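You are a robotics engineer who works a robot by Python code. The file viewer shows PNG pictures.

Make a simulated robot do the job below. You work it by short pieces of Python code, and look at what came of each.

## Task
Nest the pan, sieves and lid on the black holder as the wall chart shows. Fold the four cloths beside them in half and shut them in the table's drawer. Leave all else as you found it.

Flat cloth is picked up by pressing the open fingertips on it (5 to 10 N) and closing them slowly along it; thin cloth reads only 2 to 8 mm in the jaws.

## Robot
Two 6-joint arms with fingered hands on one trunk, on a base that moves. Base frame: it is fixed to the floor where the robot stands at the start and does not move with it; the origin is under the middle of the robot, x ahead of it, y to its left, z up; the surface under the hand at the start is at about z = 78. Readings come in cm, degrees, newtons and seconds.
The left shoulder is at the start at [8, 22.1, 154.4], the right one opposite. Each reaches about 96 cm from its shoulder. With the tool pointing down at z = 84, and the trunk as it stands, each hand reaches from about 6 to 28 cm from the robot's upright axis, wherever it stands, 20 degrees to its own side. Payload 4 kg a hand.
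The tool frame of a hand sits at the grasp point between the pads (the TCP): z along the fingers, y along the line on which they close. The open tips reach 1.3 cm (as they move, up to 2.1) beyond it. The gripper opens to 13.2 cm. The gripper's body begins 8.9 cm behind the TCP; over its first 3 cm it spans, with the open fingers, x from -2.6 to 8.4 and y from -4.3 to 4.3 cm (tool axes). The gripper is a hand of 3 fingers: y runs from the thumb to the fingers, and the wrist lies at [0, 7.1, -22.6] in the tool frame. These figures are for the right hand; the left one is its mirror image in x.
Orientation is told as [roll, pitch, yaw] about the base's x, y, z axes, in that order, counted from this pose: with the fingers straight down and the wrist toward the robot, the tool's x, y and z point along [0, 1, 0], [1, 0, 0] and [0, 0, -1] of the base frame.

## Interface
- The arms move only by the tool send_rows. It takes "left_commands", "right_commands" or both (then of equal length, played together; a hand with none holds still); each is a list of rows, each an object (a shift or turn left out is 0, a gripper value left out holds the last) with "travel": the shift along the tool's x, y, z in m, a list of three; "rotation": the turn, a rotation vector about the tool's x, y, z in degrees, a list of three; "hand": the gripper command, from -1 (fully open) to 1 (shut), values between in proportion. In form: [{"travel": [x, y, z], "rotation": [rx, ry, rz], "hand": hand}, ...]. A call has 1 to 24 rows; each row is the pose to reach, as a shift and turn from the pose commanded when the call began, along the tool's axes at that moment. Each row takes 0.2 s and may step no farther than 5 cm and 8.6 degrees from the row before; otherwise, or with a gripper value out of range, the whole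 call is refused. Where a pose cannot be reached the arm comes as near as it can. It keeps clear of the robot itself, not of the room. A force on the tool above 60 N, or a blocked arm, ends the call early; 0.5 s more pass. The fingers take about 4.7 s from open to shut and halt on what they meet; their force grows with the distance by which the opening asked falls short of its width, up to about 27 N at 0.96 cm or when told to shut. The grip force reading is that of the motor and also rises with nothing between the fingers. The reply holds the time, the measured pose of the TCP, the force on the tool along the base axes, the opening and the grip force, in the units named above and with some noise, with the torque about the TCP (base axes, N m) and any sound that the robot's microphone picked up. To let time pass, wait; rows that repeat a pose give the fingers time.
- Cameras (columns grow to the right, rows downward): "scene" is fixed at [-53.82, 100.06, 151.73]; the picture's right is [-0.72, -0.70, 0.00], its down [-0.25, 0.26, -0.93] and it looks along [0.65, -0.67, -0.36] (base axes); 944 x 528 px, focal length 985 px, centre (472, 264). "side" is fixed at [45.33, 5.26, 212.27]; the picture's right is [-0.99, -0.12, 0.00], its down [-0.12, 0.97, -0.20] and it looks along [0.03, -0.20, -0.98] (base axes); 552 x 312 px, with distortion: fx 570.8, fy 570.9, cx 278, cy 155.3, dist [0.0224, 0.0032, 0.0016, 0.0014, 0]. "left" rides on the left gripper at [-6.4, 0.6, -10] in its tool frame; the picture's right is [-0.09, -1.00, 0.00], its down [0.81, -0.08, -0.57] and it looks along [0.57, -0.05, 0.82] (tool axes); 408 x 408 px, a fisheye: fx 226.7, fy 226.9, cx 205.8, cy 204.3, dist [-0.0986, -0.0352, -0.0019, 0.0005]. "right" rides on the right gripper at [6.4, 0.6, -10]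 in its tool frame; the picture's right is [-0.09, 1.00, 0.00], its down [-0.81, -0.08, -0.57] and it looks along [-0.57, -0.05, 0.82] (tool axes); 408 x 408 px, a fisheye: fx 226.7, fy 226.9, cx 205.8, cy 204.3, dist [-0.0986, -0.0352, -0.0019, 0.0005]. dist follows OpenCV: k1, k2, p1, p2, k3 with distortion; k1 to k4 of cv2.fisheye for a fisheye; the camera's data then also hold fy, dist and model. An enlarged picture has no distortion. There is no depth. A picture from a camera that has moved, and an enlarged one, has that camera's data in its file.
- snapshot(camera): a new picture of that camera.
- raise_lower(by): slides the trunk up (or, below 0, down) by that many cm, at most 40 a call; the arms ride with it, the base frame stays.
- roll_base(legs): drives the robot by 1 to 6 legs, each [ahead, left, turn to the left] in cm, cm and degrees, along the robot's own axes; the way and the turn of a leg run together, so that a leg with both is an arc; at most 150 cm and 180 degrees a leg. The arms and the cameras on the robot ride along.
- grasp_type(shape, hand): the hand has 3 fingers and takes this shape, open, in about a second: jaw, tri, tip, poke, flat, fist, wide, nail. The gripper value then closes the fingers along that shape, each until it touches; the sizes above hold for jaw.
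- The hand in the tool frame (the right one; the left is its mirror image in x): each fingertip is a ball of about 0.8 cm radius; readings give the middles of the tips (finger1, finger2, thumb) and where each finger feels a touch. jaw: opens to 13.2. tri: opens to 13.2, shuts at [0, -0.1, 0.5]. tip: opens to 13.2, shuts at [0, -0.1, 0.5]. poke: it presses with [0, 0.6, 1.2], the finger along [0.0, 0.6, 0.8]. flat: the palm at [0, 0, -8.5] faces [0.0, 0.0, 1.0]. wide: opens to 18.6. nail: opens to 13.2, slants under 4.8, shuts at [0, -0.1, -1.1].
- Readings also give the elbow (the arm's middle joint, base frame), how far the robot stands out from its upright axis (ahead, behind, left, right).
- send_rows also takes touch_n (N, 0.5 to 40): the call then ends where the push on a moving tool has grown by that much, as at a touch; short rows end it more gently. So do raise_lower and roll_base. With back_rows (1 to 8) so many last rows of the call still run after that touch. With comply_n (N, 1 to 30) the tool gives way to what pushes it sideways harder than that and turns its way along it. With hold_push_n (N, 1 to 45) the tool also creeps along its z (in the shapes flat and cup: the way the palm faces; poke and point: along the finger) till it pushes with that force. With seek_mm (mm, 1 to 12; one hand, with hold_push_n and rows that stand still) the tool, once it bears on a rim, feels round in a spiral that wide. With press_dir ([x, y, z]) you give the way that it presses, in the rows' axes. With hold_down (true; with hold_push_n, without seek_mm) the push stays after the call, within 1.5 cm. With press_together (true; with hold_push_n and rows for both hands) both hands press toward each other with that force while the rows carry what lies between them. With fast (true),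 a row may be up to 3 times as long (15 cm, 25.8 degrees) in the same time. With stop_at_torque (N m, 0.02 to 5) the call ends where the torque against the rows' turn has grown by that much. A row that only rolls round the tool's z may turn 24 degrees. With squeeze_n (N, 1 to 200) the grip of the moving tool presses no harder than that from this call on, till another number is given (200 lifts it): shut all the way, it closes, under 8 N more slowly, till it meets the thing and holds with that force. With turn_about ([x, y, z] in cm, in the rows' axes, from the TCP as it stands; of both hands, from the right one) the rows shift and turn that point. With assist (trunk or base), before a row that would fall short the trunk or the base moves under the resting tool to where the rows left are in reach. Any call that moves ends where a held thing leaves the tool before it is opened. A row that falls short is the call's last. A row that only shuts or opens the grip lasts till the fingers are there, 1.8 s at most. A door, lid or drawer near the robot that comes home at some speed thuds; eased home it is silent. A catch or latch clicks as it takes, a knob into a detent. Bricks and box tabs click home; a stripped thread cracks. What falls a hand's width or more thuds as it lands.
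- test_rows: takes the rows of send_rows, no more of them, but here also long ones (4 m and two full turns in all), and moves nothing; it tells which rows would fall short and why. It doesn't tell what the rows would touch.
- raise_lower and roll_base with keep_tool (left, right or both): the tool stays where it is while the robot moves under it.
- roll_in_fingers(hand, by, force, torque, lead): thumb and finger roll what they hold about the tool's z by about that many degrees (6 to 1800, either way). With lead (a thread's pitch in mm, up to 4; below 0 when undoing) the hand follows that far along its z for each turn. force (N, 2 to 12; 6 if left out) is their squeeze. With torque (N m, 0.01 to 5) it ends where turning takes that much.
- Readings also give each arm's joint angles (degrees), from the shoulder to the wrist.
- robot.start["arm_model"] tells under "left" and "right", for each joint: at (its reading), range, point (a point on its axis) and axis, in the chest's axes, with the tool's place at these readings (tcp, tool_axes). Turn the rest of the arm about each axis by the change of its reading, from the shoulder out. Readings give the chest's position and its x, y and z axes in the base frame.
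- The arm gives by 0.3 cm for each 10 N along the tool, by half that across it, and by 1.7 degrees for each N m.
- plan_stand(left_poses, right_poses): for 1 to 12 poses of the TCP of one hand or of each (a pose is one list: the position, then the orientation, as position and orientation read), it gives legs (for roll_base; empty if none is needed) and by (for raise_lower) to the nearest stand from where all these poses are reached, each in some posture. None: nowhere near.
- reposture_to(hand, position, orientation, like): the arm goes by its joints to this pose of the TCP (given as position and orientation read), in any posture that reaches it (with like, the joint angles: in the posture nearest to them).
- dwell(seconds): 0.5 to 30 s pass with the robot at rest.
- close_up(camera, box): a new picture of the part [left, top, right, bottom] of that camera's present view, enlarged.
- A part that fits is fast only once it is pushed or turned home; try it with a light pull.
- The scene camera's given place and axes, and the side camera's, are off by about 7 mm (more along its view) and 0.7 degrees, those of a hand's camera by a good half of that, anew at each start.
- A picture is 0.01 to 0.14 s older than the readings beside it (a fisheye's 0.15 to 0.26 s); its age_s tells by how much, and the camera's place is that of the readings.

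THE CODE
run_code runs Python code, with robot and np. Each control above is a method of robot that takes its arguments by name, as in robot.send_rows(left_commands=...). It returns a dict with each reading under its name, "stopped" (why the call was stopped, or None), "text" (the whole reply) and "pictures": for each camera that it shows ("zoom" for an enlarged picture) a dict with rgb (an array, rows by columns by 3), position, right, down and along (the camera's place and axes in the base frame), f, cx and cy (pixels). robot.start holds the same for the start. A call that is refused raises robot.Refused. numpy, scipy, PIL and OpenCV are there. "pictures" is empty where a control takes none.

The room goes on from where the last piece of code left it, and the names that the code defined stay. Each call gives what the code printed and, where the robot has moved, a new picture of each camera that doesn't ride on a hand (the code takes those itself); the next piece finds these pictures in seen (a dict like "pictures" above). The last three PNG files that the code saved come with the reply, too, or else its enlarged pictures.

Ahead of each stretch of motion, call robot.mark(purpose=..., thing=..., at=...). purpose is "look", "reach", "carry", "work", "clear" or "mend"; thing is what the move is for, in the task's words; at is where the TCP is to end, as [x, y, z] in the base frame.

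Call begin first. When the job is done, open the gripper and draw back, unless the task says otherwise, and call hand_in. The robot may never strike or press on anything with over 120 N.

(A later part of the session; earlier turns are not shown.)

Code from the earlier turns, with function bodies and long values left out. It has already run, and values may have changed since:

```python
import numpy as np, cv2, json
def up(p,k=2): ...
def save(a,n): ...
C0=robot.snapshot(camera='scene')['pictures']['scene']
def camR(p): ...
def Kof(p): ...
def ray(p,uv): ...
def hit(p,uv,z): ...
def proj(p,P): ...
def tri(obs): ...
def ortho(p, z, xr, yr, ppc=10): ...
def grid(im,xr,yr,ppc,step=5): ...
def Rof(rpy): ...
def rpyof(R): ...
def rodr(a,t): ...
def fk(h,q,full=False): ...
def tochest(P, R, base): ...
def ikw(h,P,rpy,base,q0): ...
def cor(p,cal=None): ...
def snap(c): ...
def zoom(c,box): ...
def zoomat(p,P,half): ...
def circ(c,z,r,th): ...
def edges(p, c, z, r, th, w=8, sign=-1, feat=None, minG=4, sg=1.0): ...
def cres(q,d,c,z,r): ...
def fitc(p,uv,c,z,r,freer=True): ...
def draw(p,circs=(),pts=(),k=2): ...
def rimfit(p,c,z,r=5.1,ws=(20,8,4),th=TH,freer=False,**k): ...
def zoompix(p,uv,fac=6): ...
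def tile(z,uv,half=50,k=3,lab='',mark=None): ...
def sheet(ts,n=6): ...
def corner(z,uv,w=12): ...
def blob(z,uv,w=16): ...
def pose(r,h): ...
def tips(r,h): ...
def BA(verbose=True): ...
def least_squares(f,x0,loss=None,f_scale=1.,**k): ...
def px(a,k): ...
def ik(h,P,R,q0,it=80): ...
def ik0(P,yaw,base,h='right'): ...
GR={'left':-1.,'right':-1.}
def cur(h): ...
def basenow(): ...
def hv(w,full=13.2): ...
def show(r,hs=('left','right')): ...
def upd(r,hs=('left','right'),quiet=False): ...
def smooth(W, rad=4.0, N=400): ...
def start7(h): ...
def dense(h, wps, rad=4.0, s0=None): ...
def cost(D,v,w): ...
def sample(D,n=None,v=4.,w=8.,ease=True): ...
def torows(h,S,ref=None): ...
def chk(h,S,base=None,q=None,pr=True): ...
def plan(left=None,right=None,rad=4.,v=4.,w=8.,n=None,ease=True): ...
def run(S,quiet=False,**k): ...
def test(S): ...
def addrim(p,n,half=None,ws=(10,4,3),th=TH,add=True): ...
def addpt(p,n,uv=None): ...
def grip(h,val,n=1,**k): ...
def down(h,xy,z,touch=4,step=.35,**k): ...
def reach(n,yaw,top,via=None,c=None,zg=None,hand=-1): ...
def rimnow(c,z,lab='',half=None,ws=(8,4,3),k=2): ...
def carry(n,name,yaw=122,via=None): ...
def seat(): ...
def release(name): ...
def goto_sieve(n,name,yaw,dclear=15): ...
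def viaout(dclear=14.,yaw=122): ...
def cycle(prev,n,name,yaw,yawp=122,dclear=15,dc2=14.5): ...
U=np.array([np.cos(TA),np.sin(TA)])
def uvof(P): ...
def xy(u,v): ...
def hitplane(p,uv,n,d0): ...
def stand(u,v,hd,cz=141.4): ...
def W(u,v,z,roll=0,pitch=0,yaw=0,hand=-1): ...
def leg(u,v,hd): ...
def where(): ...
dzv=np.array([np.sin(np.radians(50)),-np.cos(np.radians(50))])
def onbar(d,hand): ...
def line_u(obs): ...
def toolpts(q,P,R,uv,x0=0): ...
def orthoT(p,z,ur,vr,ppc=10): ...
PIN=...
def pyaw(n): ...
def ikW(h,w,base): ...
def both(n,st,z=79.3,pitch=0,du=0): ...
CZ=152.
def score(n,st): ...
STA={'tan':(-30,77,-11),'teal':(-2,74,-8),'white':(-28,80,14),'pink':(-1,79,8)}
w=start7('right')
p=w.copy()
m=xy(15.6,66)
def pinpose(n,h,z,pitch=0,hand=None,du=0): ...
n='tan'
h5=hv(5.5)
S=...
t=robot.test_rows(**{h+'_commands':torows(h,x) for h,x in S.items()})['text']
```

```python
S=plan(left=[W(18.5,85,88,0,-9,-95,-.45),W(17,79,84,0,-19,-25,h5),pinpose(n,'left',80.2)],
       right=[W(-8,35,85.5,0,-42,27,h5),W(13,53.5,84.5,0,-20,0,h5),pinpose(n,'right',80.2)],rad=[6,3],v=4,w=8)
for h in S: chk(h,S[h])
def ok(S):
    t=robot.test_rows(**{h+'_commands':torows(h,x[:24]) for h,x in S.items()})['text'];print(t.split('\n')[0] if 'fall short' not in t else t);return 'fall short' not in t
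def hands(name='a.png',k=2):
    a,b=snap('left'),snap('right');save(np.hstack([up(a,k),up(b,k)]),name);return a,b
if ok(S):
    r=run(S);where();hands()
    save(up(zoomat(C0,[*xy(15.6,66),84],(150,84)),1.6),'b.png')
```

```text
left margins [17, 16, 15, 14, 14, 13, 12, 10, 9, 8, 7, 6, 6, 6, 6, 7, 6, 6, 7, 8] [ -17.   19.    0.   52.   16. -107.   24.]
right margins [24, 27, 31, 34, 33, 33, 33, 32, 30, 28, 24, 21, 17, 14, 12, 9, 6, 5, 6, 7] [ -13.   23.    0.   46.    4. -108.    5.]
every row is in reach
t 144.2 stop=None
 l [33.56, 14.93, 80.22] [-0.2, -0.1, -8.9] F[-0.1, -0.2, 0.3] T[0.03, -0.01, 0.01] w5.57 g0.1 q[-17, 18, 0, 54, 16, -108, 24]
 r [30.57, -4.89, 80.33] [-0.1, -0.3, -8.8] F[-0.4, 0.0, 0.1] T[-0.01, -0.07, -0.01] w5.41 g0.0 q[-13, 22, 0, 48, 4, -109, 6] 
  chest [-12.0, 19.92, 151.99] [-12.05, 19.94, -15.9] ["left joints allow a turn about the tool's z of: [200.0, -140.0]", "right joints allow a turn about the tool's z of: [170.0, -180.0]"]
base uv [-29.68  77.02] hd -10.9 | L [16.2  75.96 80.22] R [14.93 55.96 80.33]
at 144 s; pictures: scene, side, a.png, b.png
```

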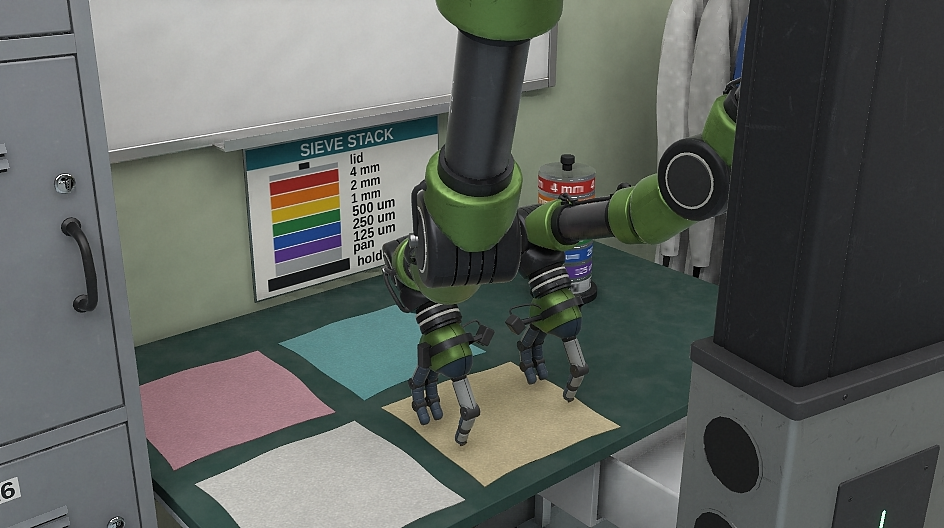

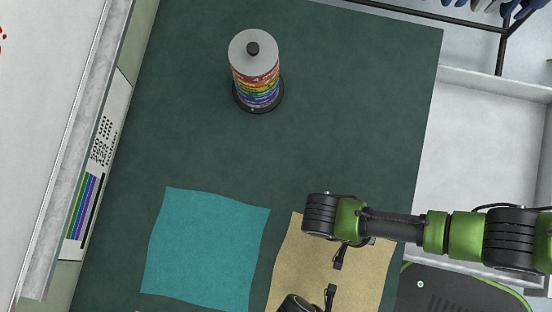

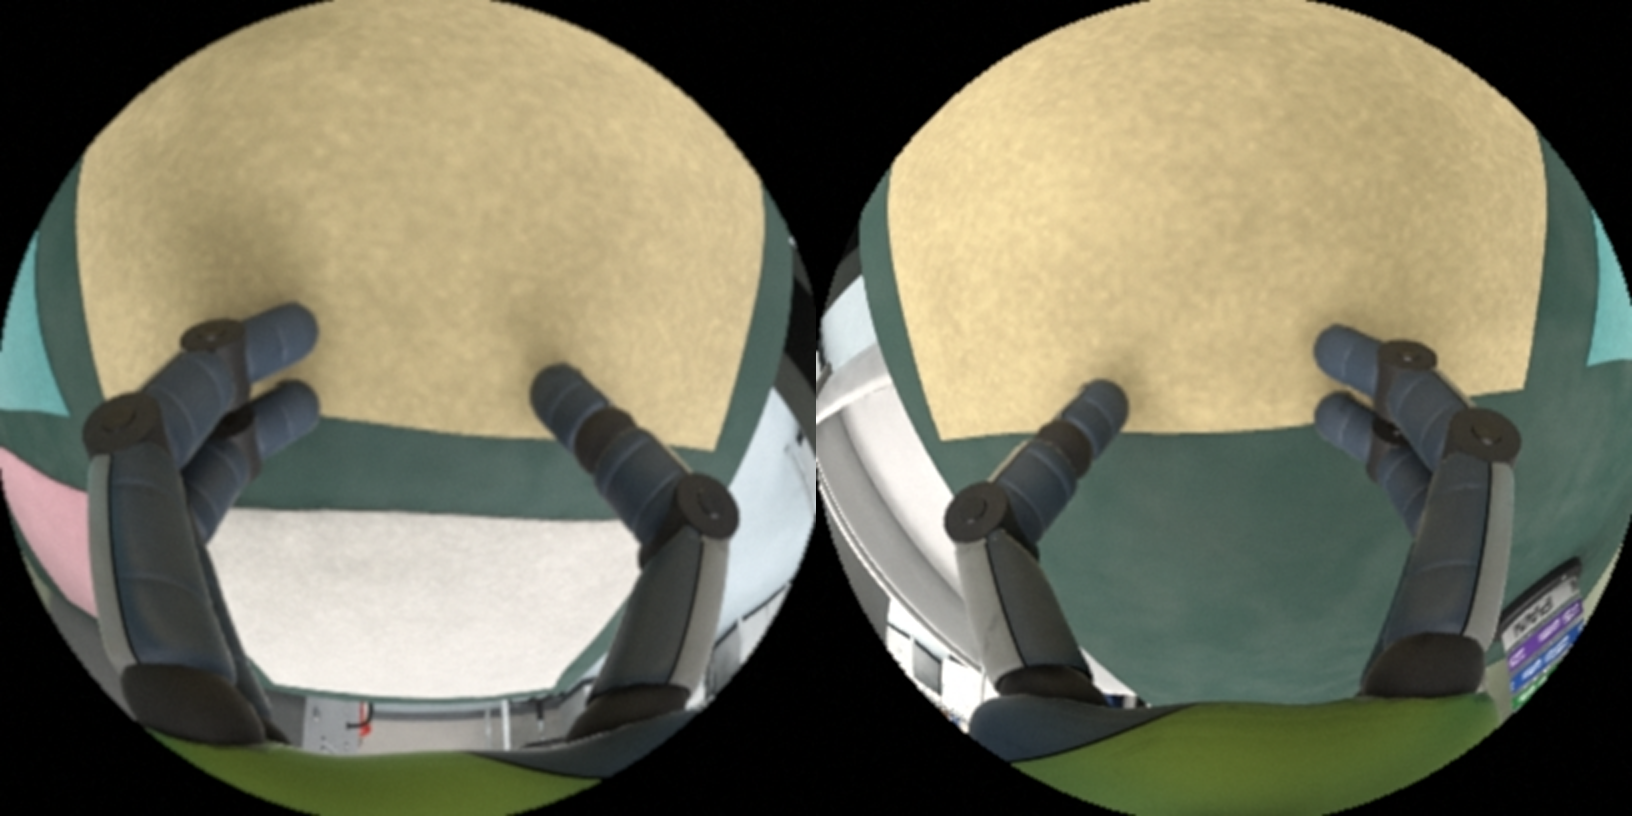

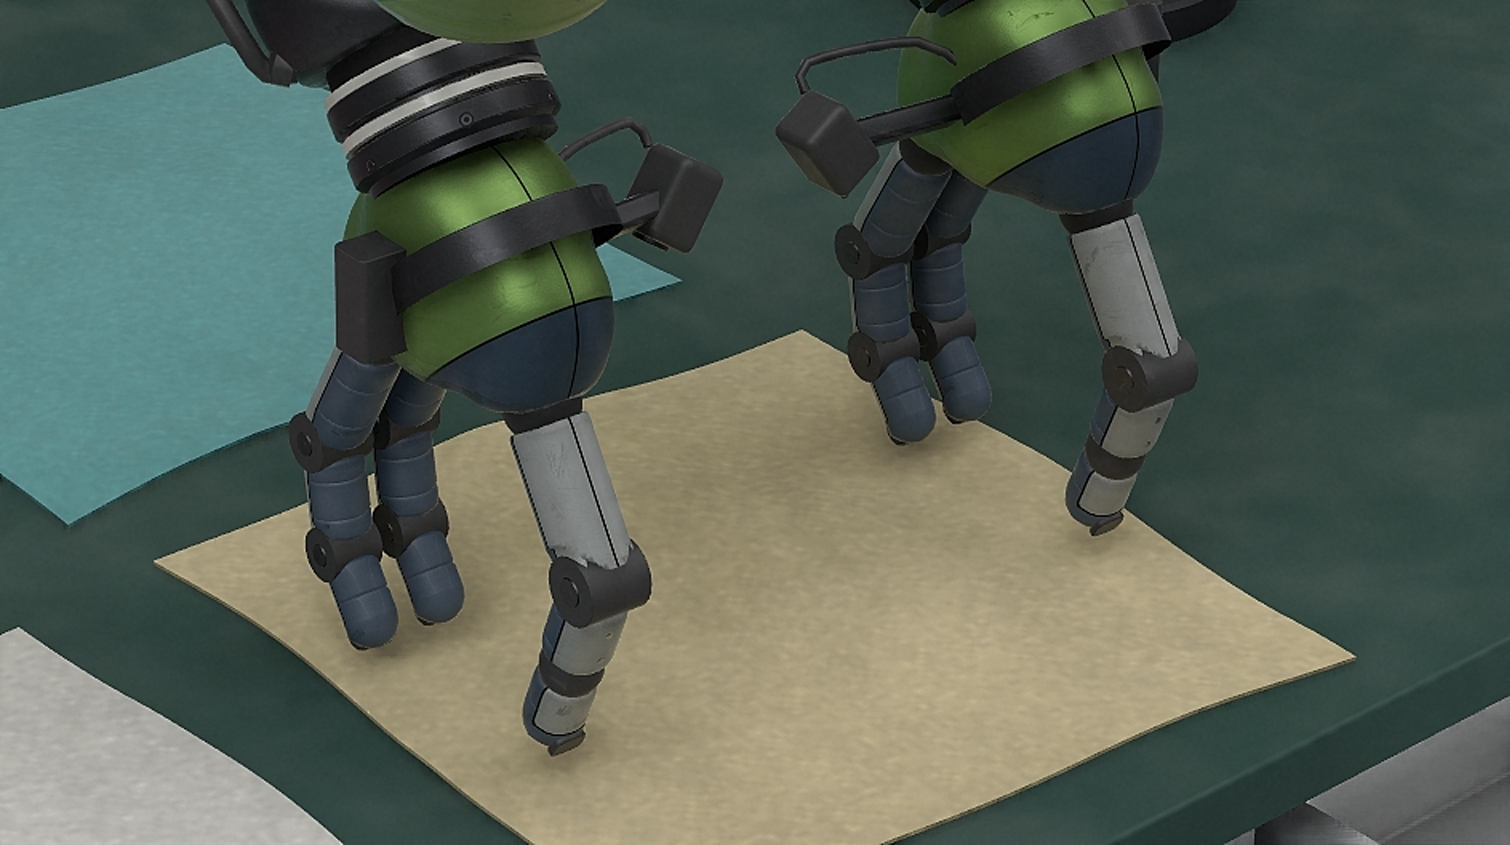

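```python
def press(n,N=7,rows=9):
    S={h:np.tile(pinpose(n,h,79.9,-.9),(rows,1)) for h in('left','right')}
    r=run(S,hold_push_n=N);print(r['left_fingertips'],r['right_fingertips']);return r
r=press('tan');where();hands()
```

```text
t 146.4 stop=None
 l [33.76, 14.79, 79.53] [0.1, -0.6, -8.4] F[-0.9, -0.6, 7.8] T[0.08, 0.15, 0.02] w5.47 g0.2 q[-17, 19, 0, 51, 16, -106, 24]
 r [30.64, -4.97, 79.5] [0.0, -0.5, -8.7] F[-1.2, -0.9, 6.5] T[-0.04, 0.08, 0.05] w5.47 g0.0 q[-13, 23, 0, 44, 4, -106, 6] 
  chest [-12.1, 19.94, 152.0] [-12.05, 19.94, -15.9] ['left_mean force: [-0.25, -0.14, 6.25]', 'right_mean force: [-1.31, -0.69, 6.06]', "left joints allow a turn about the tool's z of: [200.0, -140.0]", "right joints allow a turn about the tool's z of: [170.0, -180.0]"]
[[-1.22, 3.66, 0.49], [1.14, 3.41, 0.57], [0.02, -3.66, 0.4]] [[1.24, 3.42, 0.58], [-1.2, 3.59, 0.54], [-0.02, -3.64, 0.36]]
base uv [-29.68  77.02] hd -10.9 | L [16.41 75.84 79.53] R [15.   55.88 79.5 ]
at 146 s; pictures: scene, side, a.png
```

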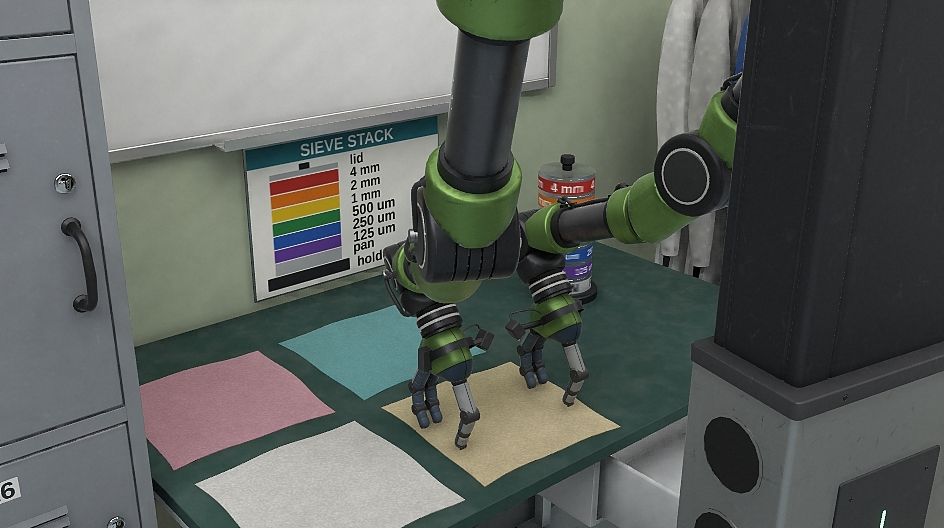

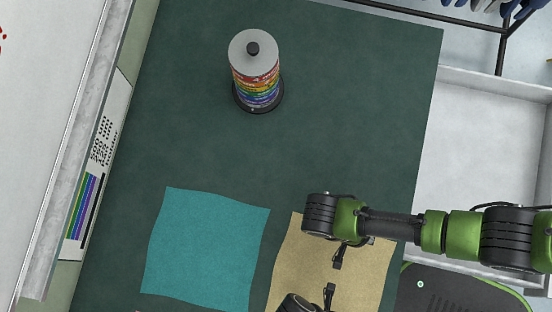

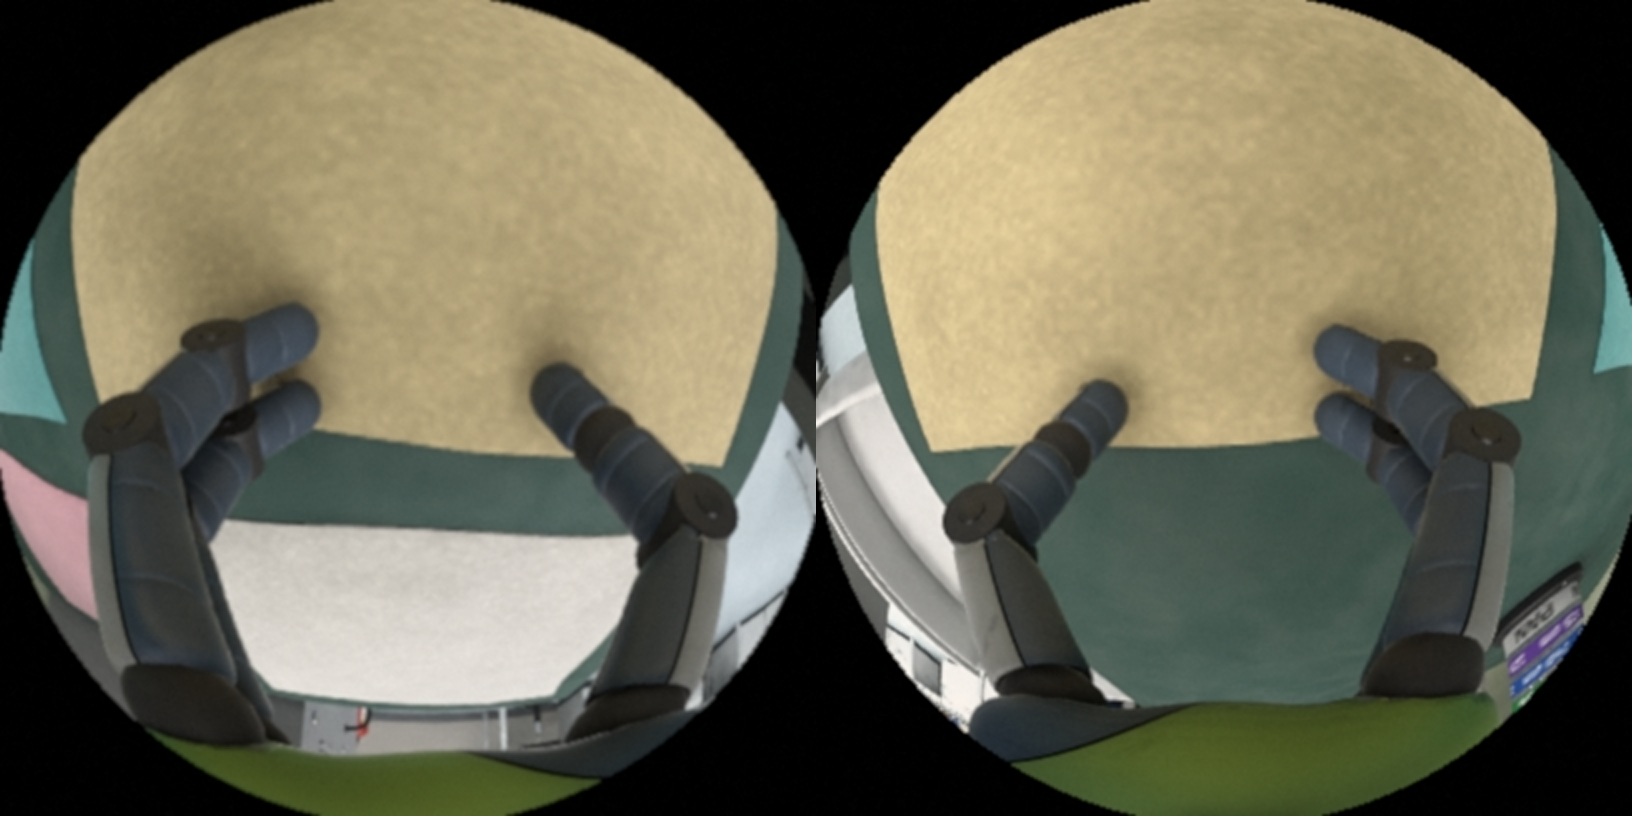

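```python
def pinch(rot=(0,0),N=7,w0=5.5):
    ws=list(np.arange(w0,1.3,-.5))[1:]
    hs=[hv(w0)]+[hv(x) for x in ws]+[1.,1.]
    r=robot.send_rows(left_commands=[{'rotation':[rot[0],0,0],'hand':x} for x in hs],right_commands=[{'rotation':[rot[1],0,0],'hand':x} for x in hs],hold_push_n=N,squeeze_n=200)
    GR['left']=GR['right']=1.;upd(r);print(r['left_fingertips'],r['right_fingertips']);return r
robot.mark(purpose='work',thing='tan cloth',at=[float(m[0]),float(m[1]),79.5])
r=pinch((.35,.35));where();hands()
save(up(zoomat(C0,[*xy(15.6,66),82],(150,84)),1.6),'b.png')
```

```text
t 147.8 stop=stopped in row 3 (left hand): the held thing left the tool; the commanded pose is now the measured one
 l [33.66, 14.84, 79.49] [0.3, -0.6, -8.4] F[-1.9, 1.8, 6.4] T[-0.03, -0.02, 0.04] w4.42 g0.0 q[-17, 18, 0, 51, 16, -106, 24]
 r [30.74, -4.95, 79.37] [0.0, -0.5, -8.7] F[-0.8, 0.3, 2.1] T[-0.03, -0.12, -0.01] w2.66 g7.7 q[-13, 23, 0, 44, 4, -106, 6] 
  chest [-12.09, 19.96, 151.99] [-12.06, 19.95, -15.9] ['left_mean force: [0.46, -0.03, 2.56]', 'left_touch: [-, -, [-0.13, -3.44, 1.5]]', 'right_mean force: [0.11, -0.21, 3.58]', "left joints allow a turn about the tool's z of: [200.0, -140.0]", "right joints allow a turn about the tool's z of: [170.0, -180.0]", 'stopped in row 3 (left hand): the held thing left the tool; the commanded pose is now the measured one']
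[[-1.26, 2.95, 0.51], [1.23, 2.9, 0.54], [-0.01, -3.23, 0.42]] [[1.24, 1.8, 0.4], [-1.25, 1.82, 0.36], [0.02, -1.75, 0.27]]
base uv [-29.69  77.03] hd -10.9 | L [16.3  75.88 79.49] R [15.1  55.91 79.37]
at 148 s; pictures: scene, side, a.png, b.png
```

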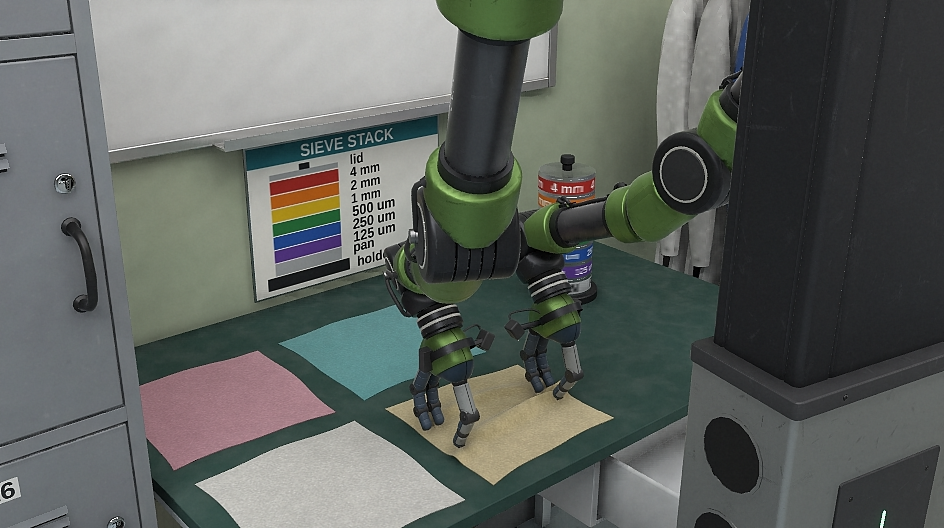

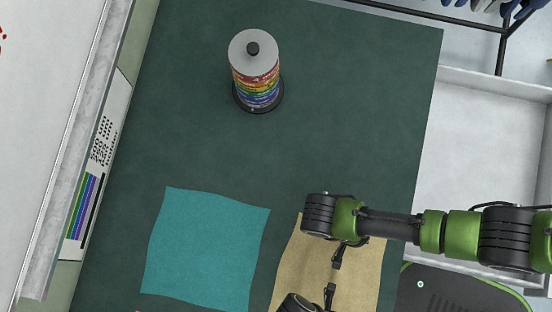

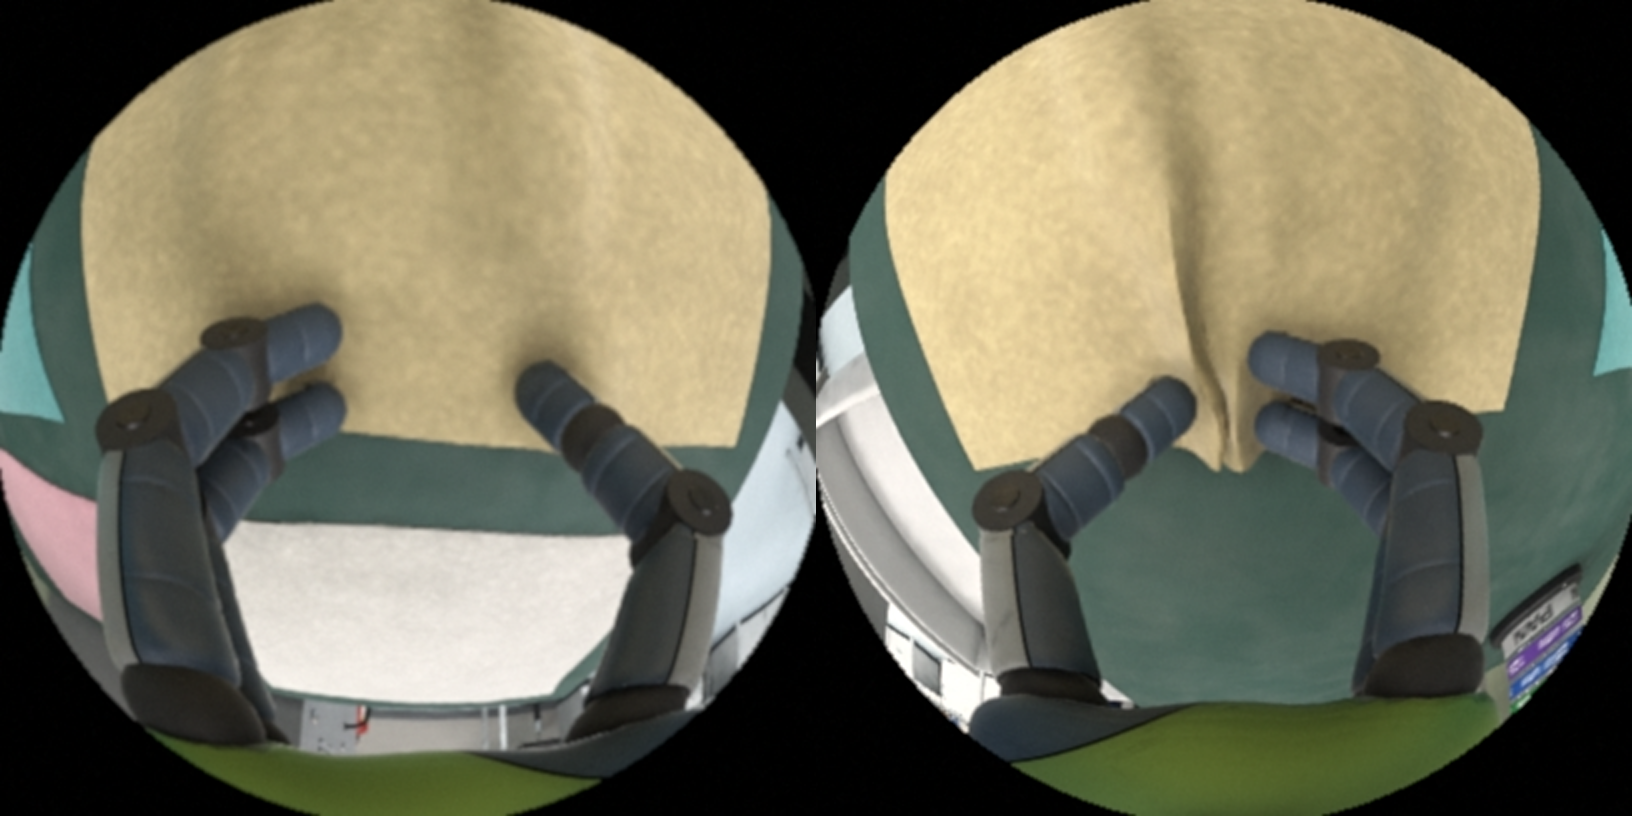

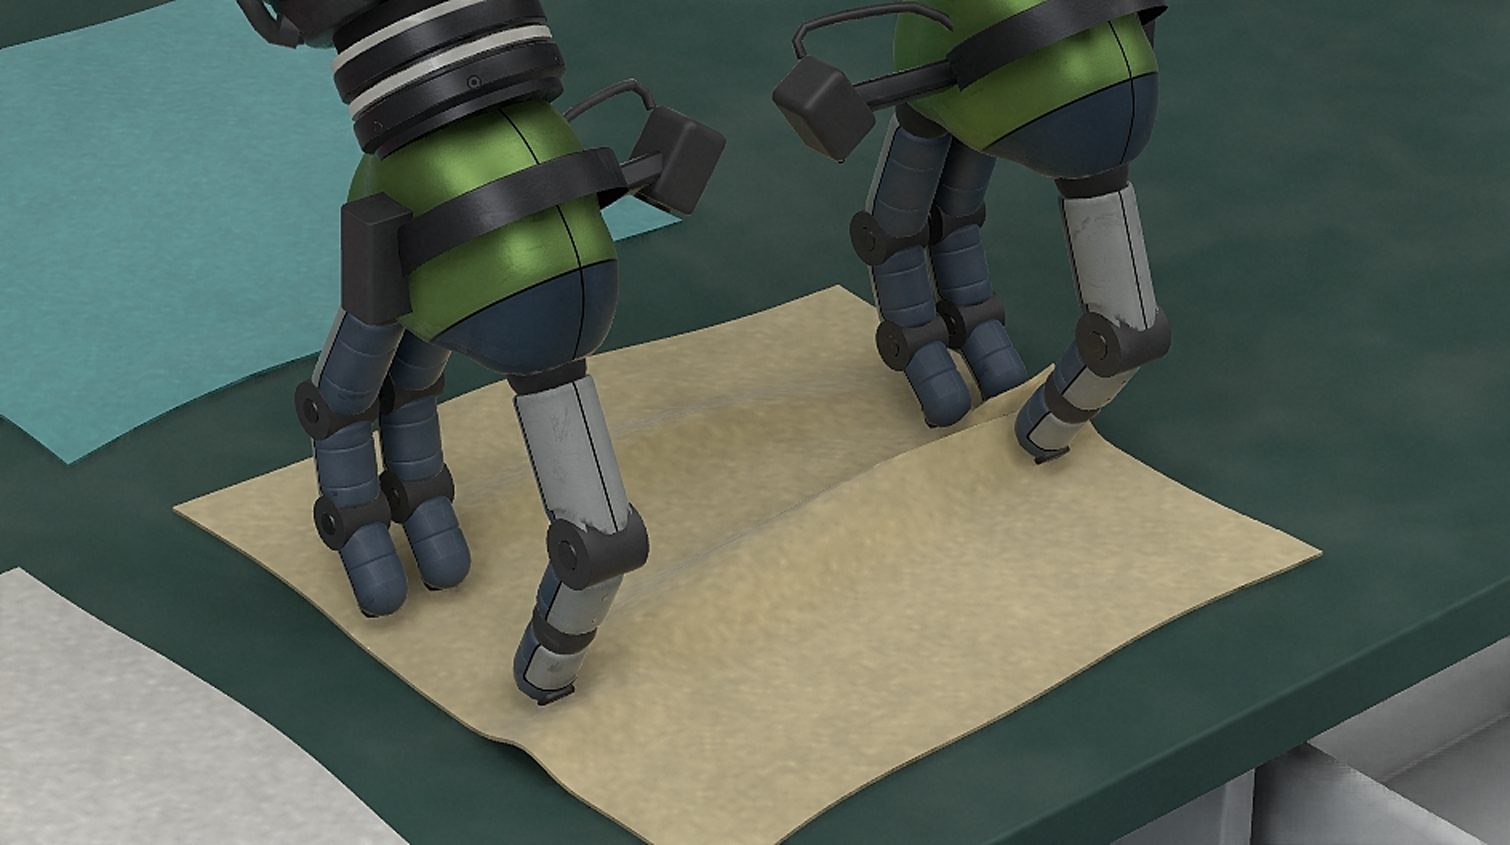

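```python
r=robot.send_rows(left_commands=[{'hand':1.}]*2,right_commands=[{'hand':1.}]*2,hold_push_n=7)
upd(r);print(r['left_fingertips'],r['right_fingertips']);where();hands()
save(up(zoomat(C0,[*xy(15.6,66),82],(150,84)),1.6),'b.png')
```

```text
t 152.0 stop=None
 l [33.82, 14.74, 79.45] [0.1, -0.7, -8.4] F[-0.2, -2.4, 6.6] T[-0.01, -0.09, 0.02] w0.77 g27.2 q[-17, 19, 0, 51, 16, -106, 24]
 r [30.86, -4.91, 79.25] [0.1, -0.5, -8.7] F[-1.9, 0.9, 7.3] T[0.02, -0.17, -0.03] w1.44 g27.1 q[-13, 24, 0, 42, 4, -106, 6] 
  chest [-12.09, 19.93, 152.0] [-12.05, 19.94, -15.9] ['left_mean force: [-0.44, -2.43, 6.31]', 'right_mean force: [-1.82, 1.07, 6.59]', "left joints allow a turn about the tool's z of: [200.0, -140.0]", "right joints allow a turn about the tool's z of: [170.0, -180.0]"]
[[-1.15, 1.55, 0.37], [1.15, 1.65, 0.21], [-0.01, 0.21, 0.09]] [[1.22, 0.79, 0.19], [-1.24, 0.99, 0.14], [-0.04, -0.8, -0.03]]
base uv [-29.68  77.02] hd -10.9 | L [16.47 75.79 79.45] R [15.22 55.96 79.25]
at 152 s; pictures: scene, side, a.png, b.png
```

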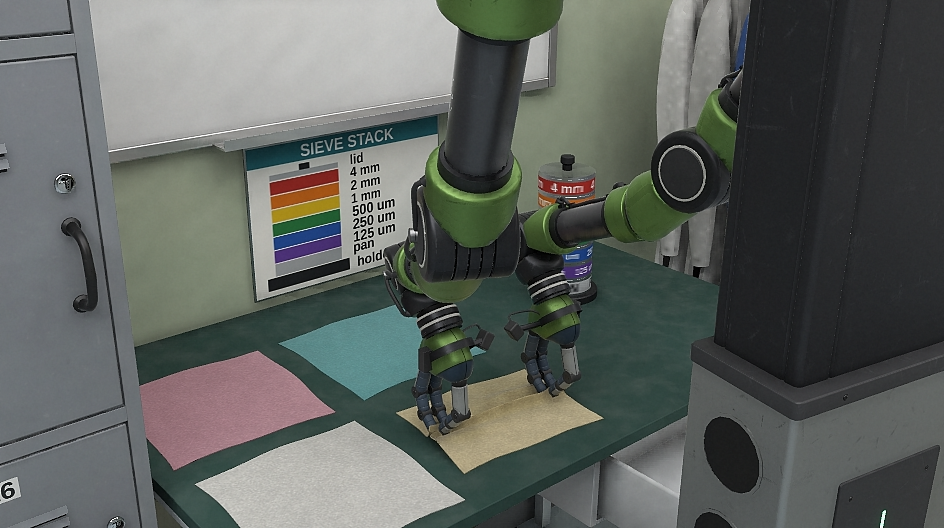

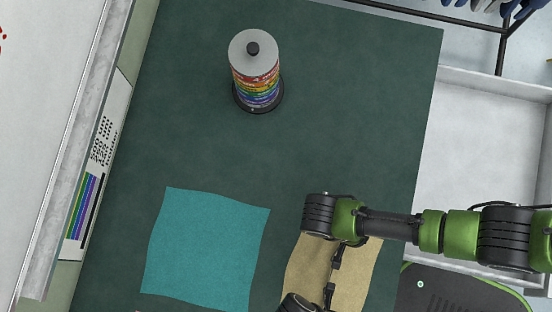

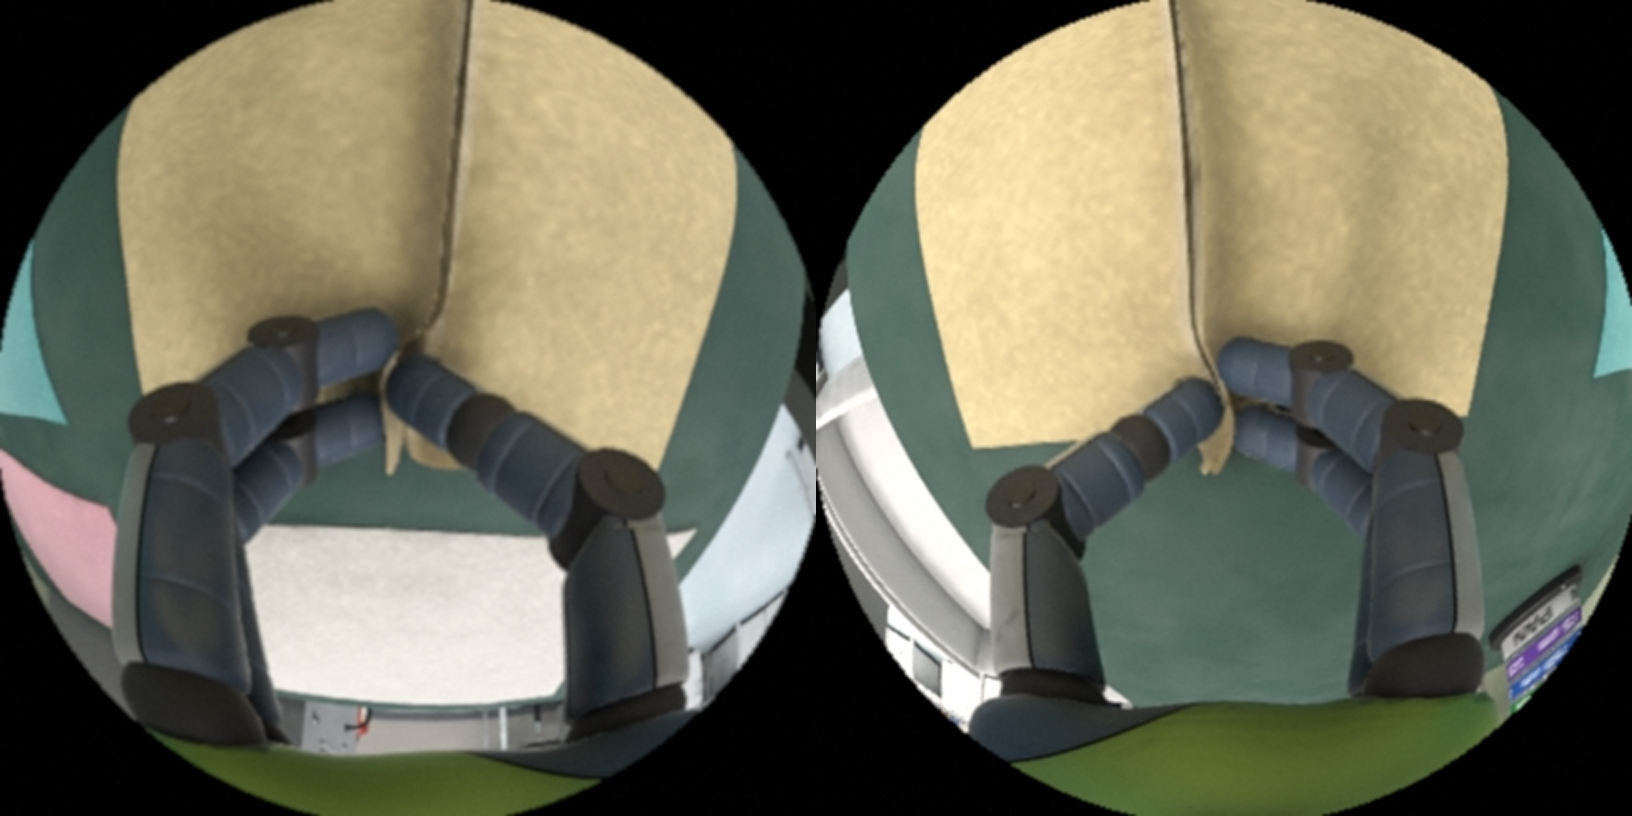

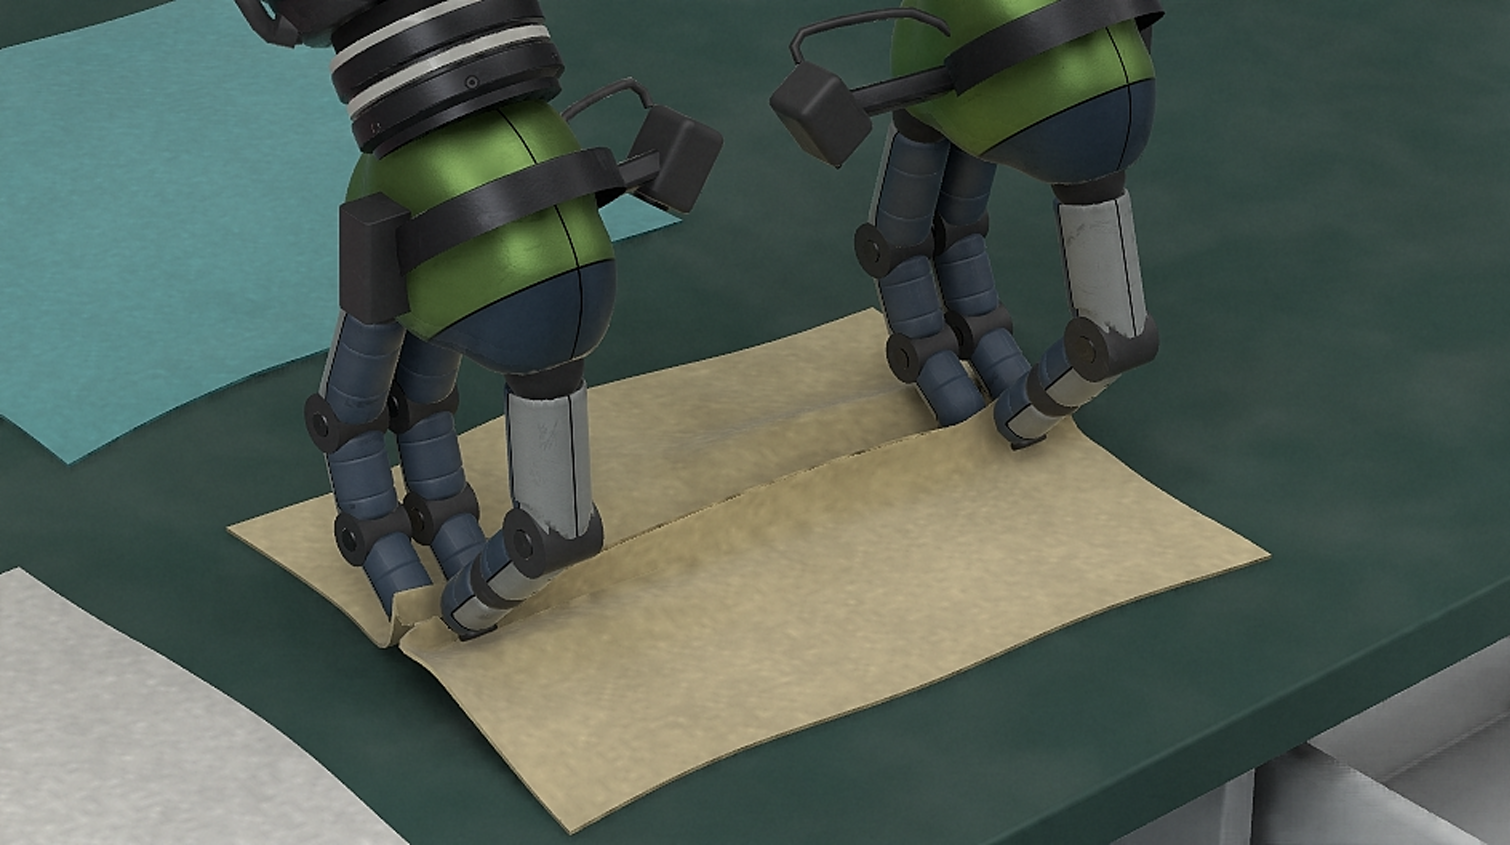

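```python
zt=zoomat(C0,[*xy(15.6,66),82],(150,84))
print('corners now',uvof(hit(cor(zt),px([(1271,554),(873,309),(226,527),(570,829)],1.6),78.16))[:,:2].round(1).tolist())
def lift(n,z=93.5,du=-3,pitch=-28):
    S=plan(**{h:[pinpose(n,h,82.5,-5,1.),pinpose(n,h,z,pitch,1.,du)] for h in('left','right')},v=1.5,w=5,rad=2)
    for h in S: chk(h,S[h])
    r=run(S);print(r['left_fingertips'],r['right_fingertips']);return r
c=xy(-17,22);robot.mark(purpose='work',thing='tan cloth',at=[*map(float,xy(12.6,66)),93.5])
r=lift('tan');where();hands()
save(up(zoomat(C0,[*xy(12.6,66),88],(150,84)),1.6),'b.png')
```

```text
corners now [[5.3, 54.9], [23.9, 53.2], [26.1, 77.3], [7.6, 79.8]]
left margins [8, 6, 5, 4, 4, 3, 3, 4, 4, 5, 5] [ -27.   -6.    0.  106.    7. -110.   36.]
right margins [8, 5, 3, 1, 1, 1, 1, 1, 2, 2, 3] [ -15.   -6.    0.  107.    2. -112.    8.]
t 154.8 stop=None
 l [30.65, 15.14, 93.29] [0.1, -27.7, -8.9] F[-0.6, -1.1, 1.0] T[-0.15, 0.04, -0.04] w0.70 g27.2 q[-27, -6, 0, 107, 7, -110, 36]
 r [27.56, -4.65, 93.24] [-0.2, -28.2, -8.7] F[-2.1, 2.7, 0.1] T[-0.08, -0.38, -0.06] w1.31 g26.9 q[-16, -7, 0, 107, 2, -112, 8] 
  chest [-12.1, 19.95, 151.99] [-12.05, 19.94, -15.9] ["left joints allow a turn about the tool's z of: [20.0, -120.0]", "right joints allow a turn about the tool's z of: [150.0, -180.0]"]
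[[-1.15, 1.55, 0.37], [1.15, 1.65, 0.21], [0.06, 0.34, -0.03]] [[1.22, 0.79, 0.19], [-1.12, 0.81, 0.44], [-0.04, -0.8, -0.03]]
base uv [-29.68  77.02] hd -10.9 | L [13.28 75.92 93.29] R [11.91 55.94 93.24]
at 155 s; pictures: scene, side, a.png, b.png
```

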